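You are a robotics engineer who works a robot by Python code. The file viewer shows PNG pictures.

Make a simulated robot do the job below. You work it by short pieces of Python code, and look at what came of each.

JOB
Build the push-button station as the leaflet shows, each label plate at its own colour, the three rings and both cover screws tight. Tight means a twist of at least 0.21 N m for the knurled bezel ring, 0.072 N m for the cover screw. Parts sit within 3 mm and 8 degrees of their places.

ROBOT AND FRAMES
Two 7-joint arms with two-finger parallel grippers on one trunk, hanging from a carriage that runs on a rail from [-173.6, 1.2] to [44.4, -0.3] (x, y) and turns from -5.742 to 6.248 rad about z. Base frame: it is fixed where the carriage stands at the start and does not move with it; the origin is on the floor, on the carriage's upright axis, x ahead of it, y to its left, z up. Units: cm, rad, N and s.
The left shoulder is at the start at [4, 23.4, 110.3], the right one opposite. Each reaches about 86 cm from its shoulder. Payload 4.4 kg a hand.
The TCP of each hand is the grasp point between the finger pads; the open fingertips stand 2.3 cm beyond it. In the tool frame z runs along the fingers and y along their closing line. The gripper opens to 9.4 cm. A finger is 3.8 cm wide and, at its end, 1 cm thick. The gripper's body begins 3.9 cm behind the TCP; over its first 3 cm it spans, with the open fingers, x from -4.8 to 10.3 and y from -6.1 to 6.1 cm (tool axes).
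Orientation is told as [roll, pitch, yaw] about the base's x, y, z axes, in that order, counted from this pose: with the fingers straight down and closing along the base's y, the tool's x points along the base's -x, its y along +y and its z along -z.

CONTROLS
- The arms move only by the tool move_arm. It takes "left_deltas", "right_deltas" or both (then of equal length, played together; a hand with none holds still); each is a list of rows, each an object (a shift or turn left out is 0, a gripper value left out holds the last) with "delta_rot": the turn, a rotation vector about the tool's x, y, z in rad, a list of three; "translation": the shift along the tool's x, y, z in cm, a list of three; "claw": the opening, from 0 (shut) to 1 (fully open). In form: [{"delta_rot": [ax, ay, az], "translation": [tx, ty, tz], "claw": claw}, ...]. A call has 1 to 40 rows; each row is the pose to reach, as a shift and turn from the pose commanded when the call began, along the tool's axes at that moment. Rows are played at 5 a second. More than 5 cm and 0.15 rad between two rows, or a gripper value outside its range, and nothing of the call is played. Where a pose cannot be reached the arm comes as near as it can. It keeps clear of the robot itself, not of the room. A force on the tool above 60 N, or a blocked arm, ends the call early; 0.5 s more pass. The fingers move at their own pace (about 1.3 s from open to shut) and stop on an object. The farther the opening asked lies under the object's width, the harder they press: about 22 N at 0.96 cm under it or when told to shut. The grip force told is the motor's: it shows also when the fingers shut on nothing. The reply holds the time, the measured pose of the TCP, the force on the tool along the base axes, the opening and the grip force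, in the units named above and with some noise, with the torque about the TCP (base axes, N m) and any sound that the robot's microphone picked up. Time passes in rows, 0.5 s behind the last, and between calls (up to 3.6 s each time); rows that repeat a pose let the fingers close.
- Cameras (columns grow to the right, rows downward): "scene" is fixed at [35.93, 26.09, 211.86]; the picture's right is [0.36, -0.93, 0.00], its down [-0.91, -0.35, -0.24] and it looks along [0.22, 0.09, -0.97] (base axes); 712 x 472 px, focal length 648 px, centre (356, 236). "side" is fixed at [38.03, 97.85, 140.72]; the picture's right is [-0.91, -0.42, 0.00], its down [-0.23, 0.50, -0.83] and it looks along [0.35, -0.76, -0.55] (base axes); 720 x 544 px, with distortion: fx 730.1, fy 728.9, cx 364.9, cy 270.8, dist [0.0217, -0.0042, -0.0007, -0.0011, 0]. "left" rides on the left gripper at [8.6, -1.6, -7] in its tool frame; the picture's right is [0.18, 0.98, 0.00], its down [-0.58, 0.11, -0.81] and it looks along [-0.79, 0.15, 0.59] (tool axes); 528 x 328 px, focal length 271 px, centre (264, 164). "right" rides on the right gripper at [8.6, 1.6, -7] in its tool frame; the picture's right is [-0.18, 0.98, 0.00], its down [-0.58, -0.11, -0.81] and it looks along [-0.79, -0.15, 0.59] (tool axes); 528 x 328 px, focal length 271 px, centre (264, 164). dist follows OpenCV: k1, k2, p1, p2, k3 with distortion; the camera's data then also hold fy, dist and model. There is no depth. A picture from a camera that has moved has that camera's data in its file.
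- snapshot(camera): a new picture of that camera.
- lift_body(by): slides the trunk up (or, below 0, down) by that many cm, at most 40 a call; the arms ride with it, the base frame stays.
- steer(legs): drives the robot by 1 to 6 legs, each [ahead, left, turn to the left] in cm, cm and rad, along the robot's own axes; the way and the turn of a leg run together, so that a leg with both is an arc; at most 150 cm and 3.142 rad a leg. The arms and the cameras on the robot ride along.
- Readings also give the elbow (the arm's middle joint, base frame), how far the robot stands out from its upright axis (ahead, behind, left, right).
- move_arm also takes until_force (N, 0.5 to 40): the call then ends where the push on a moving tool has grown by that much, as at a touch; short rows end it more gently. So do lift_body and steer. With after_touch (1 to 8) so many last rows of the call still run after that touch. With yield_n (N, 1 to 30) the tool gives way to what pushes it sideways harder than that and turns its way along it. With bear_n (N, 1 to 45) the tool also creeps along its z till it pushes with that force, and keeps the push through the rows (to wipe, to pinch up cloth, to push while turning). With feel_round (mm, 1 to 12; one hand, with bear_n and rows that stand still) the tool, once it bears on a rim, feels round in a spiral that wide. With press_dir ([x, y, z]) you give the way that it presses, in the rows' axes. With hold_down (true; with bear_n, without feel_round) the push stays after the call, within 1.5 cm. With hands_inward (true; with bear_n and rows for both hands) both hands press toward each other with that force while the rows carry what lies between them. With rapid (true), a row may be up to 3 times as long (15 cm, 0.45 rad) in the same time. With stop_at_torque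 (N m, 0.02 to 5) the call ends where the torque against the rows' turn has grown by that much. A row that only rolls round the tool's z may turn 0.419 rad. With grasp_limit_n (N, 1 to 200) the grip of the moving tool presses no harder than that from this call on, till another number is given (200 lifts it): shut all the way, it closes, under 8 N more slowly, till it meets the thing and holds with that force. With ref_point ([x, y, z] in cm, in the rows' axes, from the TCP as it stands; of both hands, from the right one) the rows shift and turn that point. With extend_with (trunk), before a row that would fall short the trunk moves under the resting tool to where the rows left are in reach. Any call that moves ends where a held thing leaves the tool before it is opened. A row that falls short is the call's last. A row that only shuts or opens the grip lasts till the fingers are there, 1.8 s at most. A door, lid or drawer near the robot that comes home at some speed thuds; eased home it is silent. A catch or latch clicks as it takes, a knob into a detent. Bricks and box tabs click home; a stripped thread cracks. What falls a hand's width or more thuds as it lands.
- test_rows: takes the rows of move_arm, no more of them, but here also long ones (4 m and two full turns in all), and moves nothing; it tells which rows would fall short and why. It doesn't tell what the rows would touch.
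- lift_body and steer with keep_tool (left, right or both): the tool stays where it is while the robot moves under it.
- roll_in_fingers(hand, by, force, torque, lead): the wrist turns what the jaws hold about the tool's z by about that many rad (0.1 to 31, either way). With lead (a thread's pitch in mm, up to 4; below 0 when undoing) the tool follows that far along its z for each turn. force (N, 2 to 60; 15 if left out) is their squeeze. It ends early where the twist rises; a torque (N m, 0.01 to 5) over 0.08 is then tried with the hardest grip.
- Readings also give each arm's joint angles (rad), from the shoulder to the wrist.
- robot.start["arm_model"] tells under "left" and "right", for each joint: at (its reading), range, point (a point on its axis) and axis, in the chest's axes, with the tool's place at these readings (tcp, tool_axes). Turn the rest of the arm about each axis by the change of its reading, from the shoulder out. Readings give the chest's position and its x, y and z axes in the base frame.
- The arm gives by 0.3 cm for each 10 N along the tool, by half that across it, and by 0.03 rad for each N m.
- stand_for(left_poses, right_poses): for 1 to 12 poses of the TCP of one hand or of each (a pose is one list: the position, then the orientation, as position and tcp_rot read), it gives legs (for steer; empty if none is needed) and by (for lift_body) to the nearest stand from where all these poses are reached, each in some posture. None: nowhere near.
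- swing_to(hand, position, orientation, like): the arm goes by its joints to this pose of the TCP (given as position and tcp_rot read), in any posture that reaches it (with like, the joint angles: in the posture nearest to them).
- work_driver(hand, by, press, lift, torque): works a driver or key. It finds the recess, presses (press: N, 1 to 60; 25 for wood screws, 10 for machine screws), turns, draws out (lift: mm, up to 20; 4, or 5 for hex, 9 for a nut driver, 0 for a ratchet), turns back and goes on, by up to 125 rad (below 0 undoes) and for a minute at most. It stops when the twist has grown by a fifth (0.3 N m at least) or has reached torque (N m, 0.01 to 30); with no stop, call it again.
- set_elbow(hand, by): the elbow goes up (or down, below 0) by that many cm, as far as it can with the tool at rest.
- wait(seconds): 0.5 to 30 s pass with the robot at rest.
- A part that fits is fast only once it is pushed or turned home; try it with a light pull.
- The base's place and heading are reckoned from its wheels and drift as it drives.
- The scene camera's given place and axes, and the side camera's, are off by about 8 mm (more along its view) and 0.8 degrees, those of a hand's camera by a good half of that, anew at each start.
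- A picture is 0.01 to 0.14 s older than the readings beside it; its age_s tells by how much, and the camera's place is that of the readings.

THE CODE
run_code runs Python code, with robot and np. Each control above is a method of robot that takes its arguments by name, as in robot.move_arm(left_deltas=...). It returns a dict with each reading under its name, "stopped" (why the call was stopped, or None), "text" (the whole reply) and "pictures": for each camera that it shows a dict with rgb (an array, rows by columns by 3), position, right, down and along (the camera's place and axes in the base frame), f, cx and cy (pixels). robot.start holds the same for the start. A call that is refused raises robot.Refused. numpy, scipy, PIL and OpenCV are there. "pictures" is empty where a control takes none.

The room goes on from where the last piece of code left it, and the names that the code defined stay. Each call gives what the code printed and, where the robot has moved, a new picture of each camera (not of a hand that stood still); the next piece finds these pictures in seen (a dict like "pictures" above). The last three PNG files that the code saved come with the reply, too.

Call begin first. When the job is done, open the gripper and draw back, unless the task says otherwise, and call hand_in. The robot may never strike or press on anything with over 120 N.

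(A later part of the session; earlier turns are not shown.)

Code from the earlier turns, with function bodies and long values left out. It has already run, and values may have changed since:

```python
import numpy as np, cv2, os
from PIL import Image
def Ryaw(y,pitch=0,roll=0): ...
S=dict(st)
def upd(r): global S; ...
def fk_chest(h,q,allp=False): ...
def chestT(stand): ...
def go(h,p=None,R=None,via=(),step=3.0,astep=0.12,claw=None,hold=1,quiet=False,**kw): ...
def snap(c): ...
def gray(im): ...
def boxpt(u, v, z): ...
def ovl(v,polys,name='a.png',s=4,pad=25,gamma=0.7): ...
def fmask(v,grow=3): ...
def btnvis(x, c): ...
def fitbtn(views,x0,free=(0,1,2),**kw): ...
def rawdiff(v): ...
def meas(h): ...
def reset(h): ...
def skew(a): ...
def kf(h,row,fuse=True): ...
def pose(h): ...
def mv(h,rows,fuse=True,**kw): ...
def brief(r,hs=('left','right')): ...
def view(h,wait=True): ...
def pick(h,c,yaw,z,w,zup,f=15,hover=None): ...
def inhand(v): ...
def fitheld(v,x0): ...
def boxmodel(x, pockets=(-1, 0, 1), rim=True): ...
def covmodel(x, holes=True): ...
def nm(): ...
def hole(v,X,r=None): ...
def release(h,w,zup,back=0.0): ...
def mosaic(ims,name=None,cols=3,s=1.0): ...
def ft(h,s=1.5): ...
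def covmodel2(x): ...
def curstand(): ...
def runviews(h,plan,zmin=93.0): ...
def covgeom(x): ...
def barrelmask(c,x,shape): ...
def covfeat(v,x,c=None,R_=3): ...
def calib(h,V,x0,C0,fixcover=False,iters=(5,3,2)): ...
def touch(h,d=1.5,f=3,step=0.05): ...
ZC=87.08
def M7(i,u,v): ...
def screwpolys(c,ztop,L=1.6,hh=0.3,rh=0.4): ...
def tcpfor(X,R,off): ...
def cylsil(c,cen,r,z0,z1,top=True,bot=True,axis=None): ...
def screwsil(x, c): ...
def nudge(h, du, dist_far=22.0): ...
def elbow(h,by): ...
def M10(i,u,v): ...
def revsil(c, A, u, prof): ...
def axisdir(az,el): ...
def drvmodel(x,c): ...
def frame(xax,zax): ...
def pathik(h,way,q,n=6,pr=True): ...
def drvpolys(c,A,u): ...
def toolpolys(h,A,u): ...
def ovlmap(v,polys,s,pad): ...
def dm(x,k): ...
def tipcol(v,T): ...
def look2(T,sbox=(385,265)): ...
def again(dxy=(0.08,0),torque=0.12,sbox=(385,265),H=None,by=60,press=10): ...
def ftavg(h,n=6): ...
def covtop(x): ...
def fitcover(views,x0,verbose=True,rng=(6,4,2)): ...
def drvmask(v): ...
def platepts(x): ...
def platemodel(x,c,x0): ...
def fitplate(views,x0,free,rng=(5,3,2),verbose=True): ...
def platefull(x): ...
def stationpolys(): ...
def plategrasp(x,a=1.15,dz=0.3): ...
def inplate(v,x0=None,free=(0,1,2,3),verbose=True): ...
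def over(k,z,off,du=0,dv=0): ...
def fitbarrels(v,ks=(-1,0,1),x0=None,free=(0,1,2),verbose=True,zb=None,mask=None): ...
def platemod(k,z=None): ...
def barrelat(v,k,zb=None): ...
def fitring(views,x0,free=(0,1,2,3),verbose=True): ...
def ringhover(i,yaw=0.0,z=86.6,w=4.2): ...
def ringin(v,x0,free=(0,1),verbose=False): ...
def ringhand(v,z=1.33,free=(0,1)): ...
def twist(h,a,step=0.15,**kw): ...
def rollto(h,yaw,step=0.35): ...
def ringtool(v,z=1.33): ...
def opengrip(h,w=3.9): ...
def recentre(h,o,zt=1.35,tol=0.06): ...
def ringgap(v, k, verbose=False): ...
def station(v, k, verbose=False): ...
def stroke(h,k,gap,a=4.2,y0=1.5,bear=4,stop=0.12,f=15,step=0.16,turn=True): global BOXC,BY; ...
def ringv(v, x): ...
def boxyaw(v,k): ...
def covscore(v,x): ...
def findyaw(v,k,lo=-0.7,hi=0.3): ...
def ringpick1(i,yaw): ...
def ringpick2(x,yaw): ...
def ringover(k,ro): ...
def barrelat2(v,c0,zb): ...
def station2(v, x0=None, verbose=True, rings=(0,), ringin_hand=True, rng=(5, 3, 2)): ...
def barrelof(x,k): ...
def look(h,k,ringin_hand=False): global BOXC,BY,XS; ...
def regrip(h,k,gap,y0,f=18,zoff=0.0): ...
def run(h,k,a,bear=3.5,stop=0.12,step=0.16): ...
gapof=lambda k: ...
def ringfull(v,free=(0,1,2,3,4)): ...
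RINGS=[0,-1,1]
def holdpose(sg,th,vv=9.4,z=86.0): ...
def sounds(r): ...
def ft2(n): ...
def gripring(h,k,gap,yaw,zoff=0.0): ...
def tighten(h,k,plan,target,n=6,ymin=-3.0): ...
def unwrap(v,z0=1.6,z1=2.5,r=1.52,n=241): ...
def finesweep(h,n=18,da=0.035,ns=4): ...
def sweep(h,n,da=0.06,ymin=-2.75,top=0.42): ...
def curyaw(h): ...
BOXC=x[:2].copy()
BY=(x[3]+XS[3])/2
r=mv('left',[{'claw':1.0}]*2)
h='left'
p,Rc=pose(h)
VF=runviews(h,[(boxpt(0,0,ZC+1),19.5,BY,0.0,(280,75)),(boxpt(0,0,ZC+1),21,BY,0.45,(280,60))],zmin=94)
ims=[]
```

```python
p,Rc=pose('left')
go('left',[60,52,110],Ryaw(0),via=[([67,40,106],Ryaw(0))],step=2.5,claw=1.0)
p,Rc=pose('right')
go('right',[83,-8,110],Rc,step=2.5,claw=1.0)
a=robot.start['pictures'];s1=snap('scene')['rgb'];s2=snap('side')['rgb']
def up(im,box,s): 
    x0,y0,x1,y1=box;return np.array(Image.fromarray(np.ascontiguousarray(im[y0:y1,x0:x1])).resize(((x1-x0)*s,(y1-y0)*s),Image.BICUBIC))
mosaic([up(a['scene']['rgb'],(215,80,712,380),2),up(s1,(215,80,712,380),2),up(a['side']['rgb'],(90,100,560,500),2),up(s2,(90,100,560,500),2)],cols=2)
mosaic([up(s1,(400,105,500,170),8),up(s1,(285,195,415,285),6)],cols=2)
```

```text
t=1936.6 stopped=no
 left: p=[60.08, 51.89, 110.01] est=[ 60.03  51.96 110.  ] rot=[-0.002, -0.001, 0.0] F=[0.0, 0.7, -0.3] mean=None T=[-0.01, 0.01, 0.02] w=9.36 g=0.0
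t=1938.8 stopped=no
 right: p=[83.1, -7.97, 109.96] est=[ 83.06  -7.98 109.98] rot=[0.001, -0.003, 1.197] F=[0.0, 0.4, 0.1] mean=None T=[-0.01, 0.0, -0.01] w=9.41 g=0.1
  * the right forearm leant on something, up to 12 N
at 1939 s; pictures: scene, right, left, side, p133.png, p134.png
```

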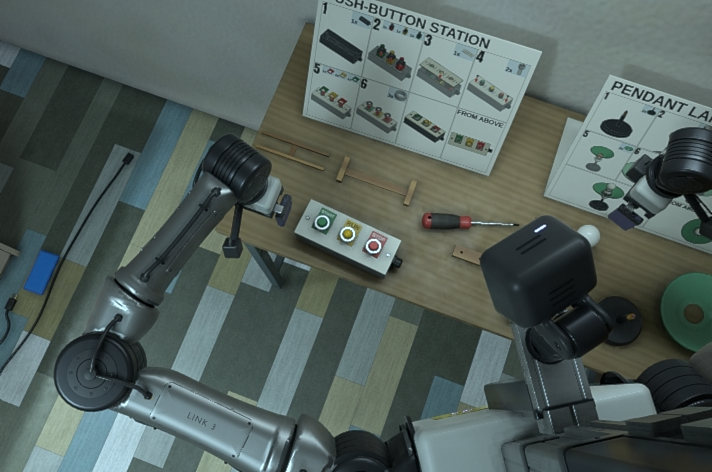

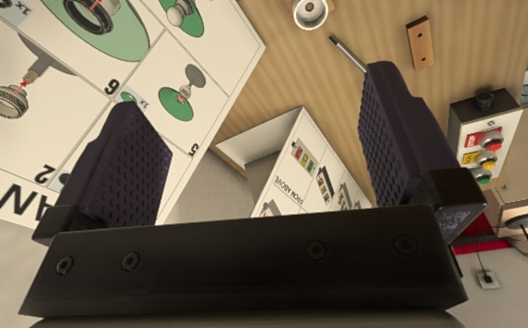

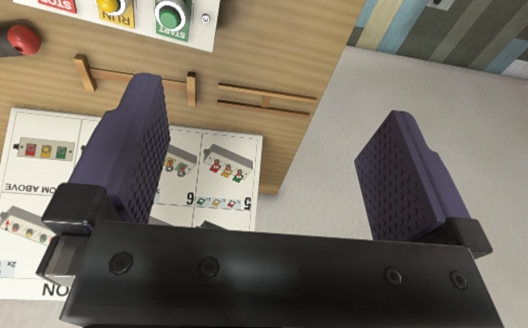

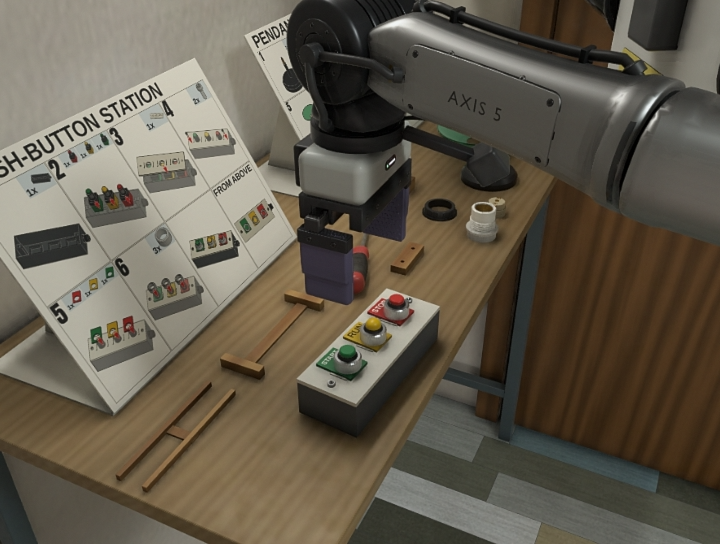

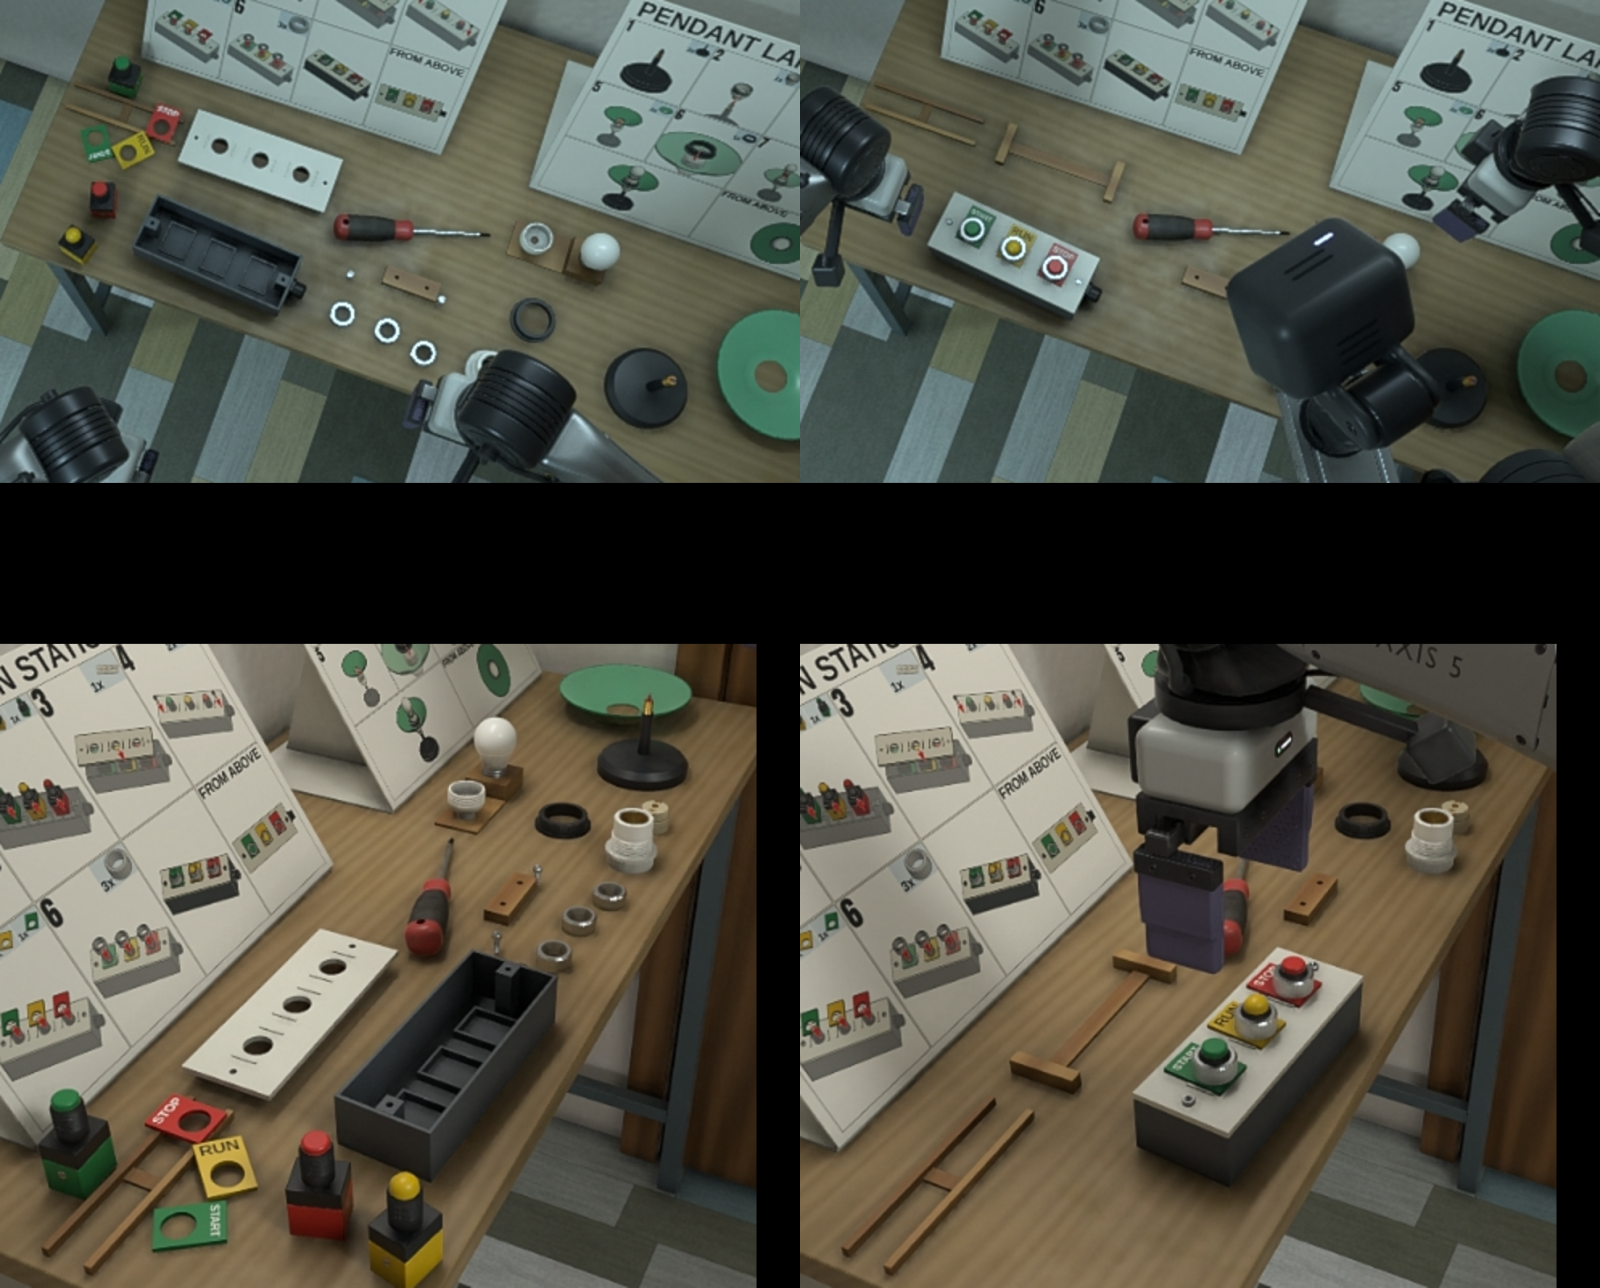

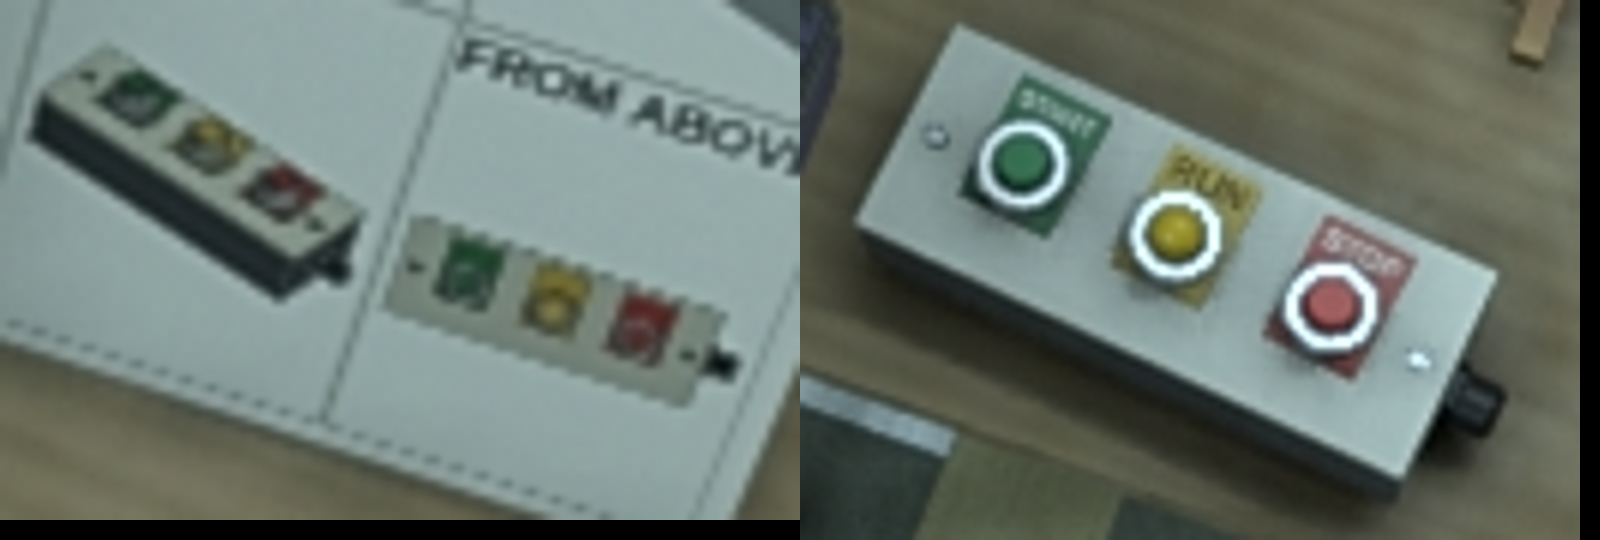

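```python
r=upd(robot.wait(seconds=1.0));print(r['text'])
c,Rc=chestT(curstand());pts=fk_chest('right',S['right_joint angles'],True)[2]
print([ (c+Rc@p).round(0) for p in pts])
s1=snap('scene')['rgb'];s0=robot.start['pictures']['scene']['rgb']
mosaic([up(s0,(520,20,712,400),3),up(s1,(520,20,712,400),3)],cols=2)
```

```text
t: 1939.8
left_position: [60.06, 52.16, 110.06]
left_tcp_rot: [0.0, 0.0, 0.0]
left_wrist_force: [-0.1, 0.3, 1.1]
left_mean force: [0.0, -0.08, 0.25]
left_ft_torque: [0.02, -0.01, 0.0]
left_gripper_width: 9.36
left_grasp_force: 0.1
left_joint angles: [1.862, 1.035, -1.7, 1.895, 1.752, -1.641, 0.307]
left_elbow: [28.05, 58.73, 123.39]
right_position: [83.13, -7.97, 109.97]
right_tcp_rot: [0.001, -0.003, 1.197]
right_wrist_force: [-0.3, -0.1, 0.4]
right_mean force: [-0.37, 0.29, 0.08]
right_ft_torque: [0.02, -0.01, -0.01]
right_gripper_width: 9.41
right_grasp_force: 0.1
right_joint angles: [2.243, 1.223, -2.044, 2.292, 1.841, -1.552, 0.365]
right_elbow: [79.72, -40.66, 125.73]
the right forearm leant on something, up to 15 N
trunk travel left (down, up): [-47.2, 29.8]
robot x, y, heading: [35.1, 0.05, 0.554]
stands out: [54.1, 9.4, 61.5, 65.2]
chest position: [35.18, -0.13, 117.45]
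chest axes: [[0.8519, 0.5236, 0.0009], [-0.5236, 0.8519, 0.0006], [-0.0004, -0.001, 1.0]]
[array([ 47., -12., 117.]), array([ 51., -18., 117.]), array([ 59., -25., 120.]), array([ 80., -40., 126.]), array([ 83., -30., 127.]), array([ 83.,  -8., 126.]), array([ 83.,  -8., 121.])]
at 1940 s; pictures: scene, side, p135.png
```

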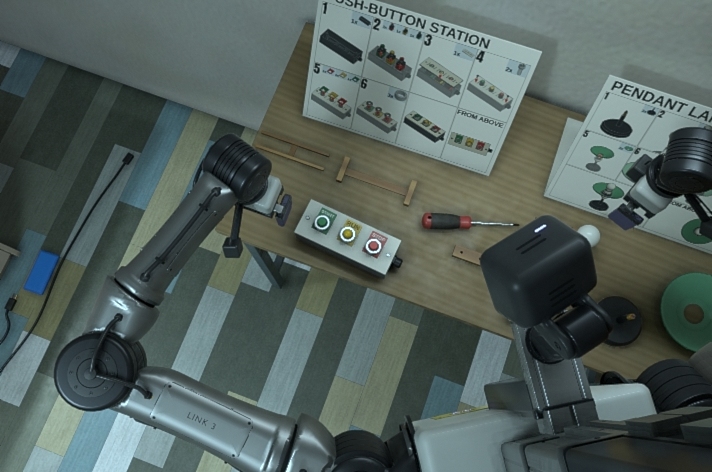

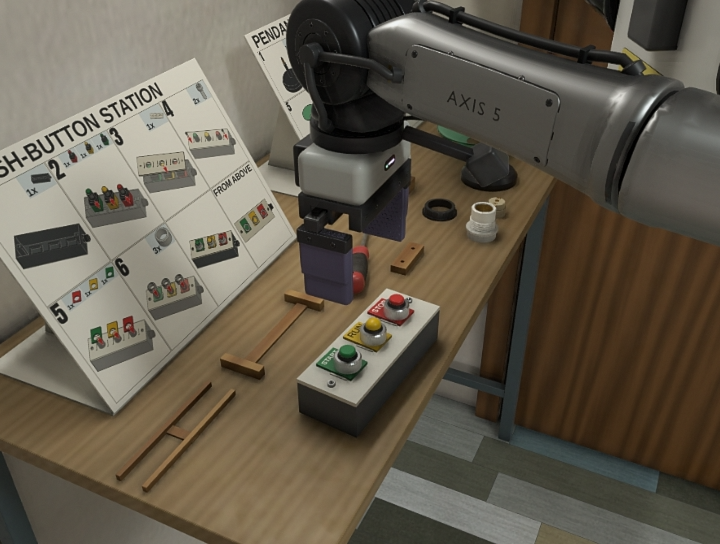

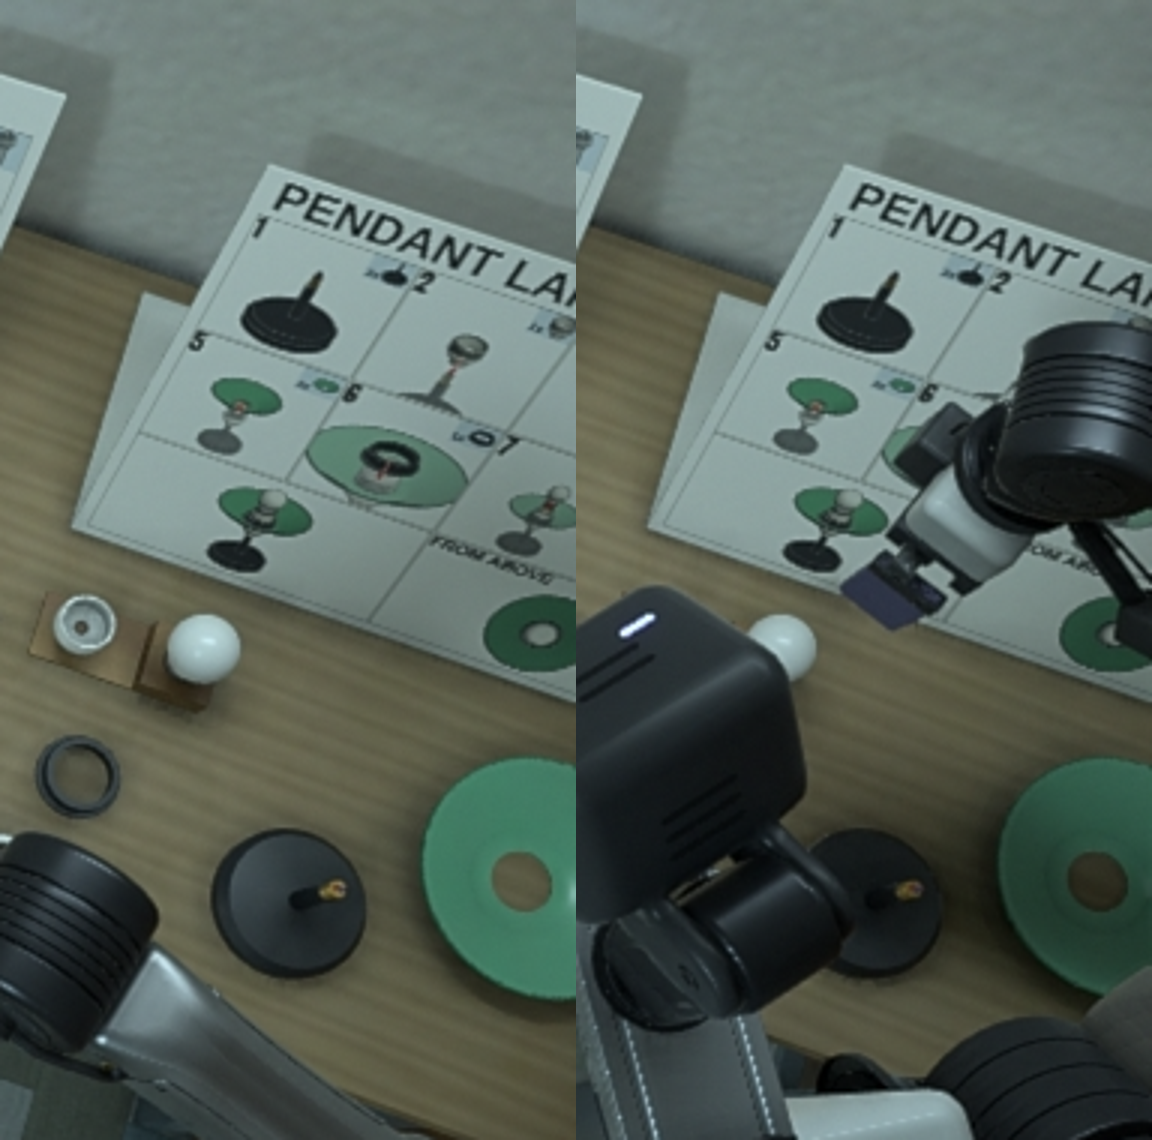

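```python
reset('right');p,Rc=pose('right')
r=go('right',[78,6,108],Rc,via=[([82,-5,109.5],Rc)],step=1.2)
r=upd(robot.wait(seconds=1.5));print(r['text'])
r=upd(robot.wait(seconds=1.5));print([l for l in r['text'].split('\n') if 'lean' in l],r['right_elbow'])
```

```text
t=1942.9 stopped=no
 right: p=[77.9, 6.05, 108.0] est=[ 77.94   6.02 108.  ] rot=[0.0, -0.003, 1.196] F=[-0.2, -0.2, 0.2] mean=None T=[0.02, -0.01, 0.03] w=9.41 g=0.0
  * the right forearm leant on something, up to 14 N
t: 1944.4
left_position: [60.13, 51.88, 110.02]
left_tcp_rot: [-0.002, 0.0, 0.0]
left_wrist_force: [0.3, 0.4, -0.4]
left_mean force: [0.14, -0.19, -0.22]
left_ft_torque: [0.0, 0.01, 0.03]
left_gripper_width: 9.36
left_grasp_force: 0.0
left_joint angles: [1.861, 1.035, -1.7, 1.897, 1.751, -1.639, 0.307]
left_elbow: [27.91, 58.87, 123.3]
right_position: [77.91, 6.04, 108.0]
right_tcp_rot: [0.0, -0.003, 1.196]
right_wrist_force: [0.6, -0.7, 0.3]
right_mean force: [-0.04, 0.06, -0.09]
right_ft_torque: [0.02, 0.02, 0.0]
right_gripper_width: 9.41
right_grasp_force: 0.1
right_joint angles: [2.108, 0.766, -1.988, 2.229, 1.859, -1.321, 0.7]
right_elbow: [84.92, -24.95, 131.29]
trunk travel left (down, up): [-47.2, 29.8]
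robot x, y, heading: [35.1, 0.05, 0.554]
stands out: [54.0, 9.4, 61.4, 55.0]
chest position: [35.22, -0.32, 117.57]
chest axes: [[0.852, 0.5236, 0.0], [-0.5236, 0.852, 0.0], [0.0, 0.0, 1.0]]
[] [84.92, -24.95, 131.29]
at 1946 s; pictures: scene, right, side
```

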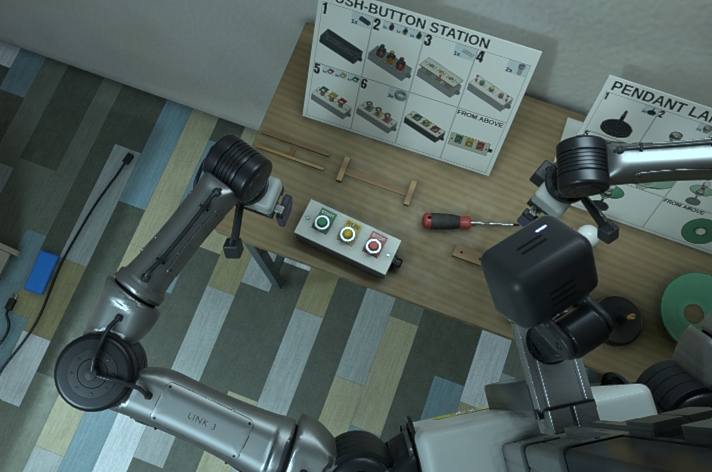

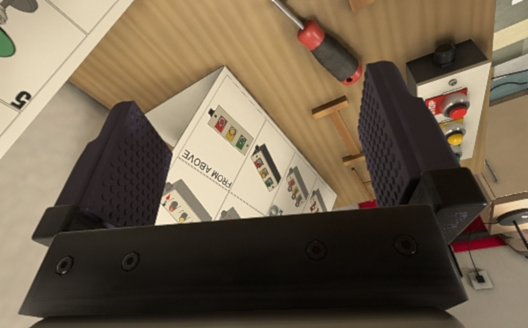

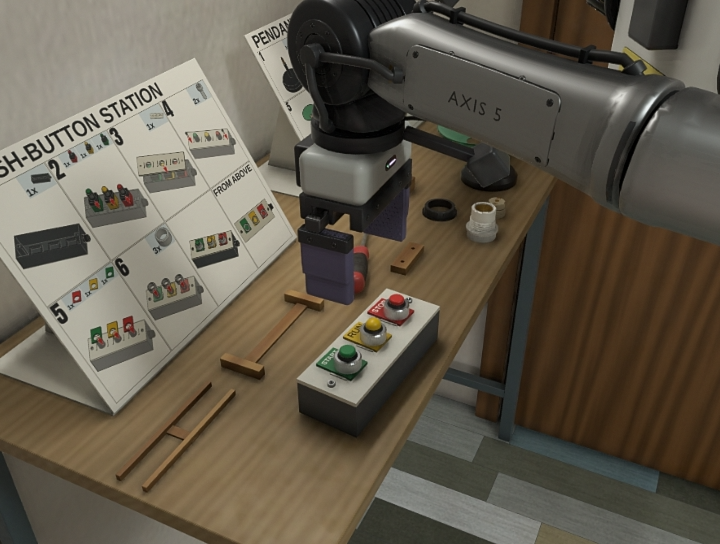

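Request:
hand_in()

```text
Handed in.
```

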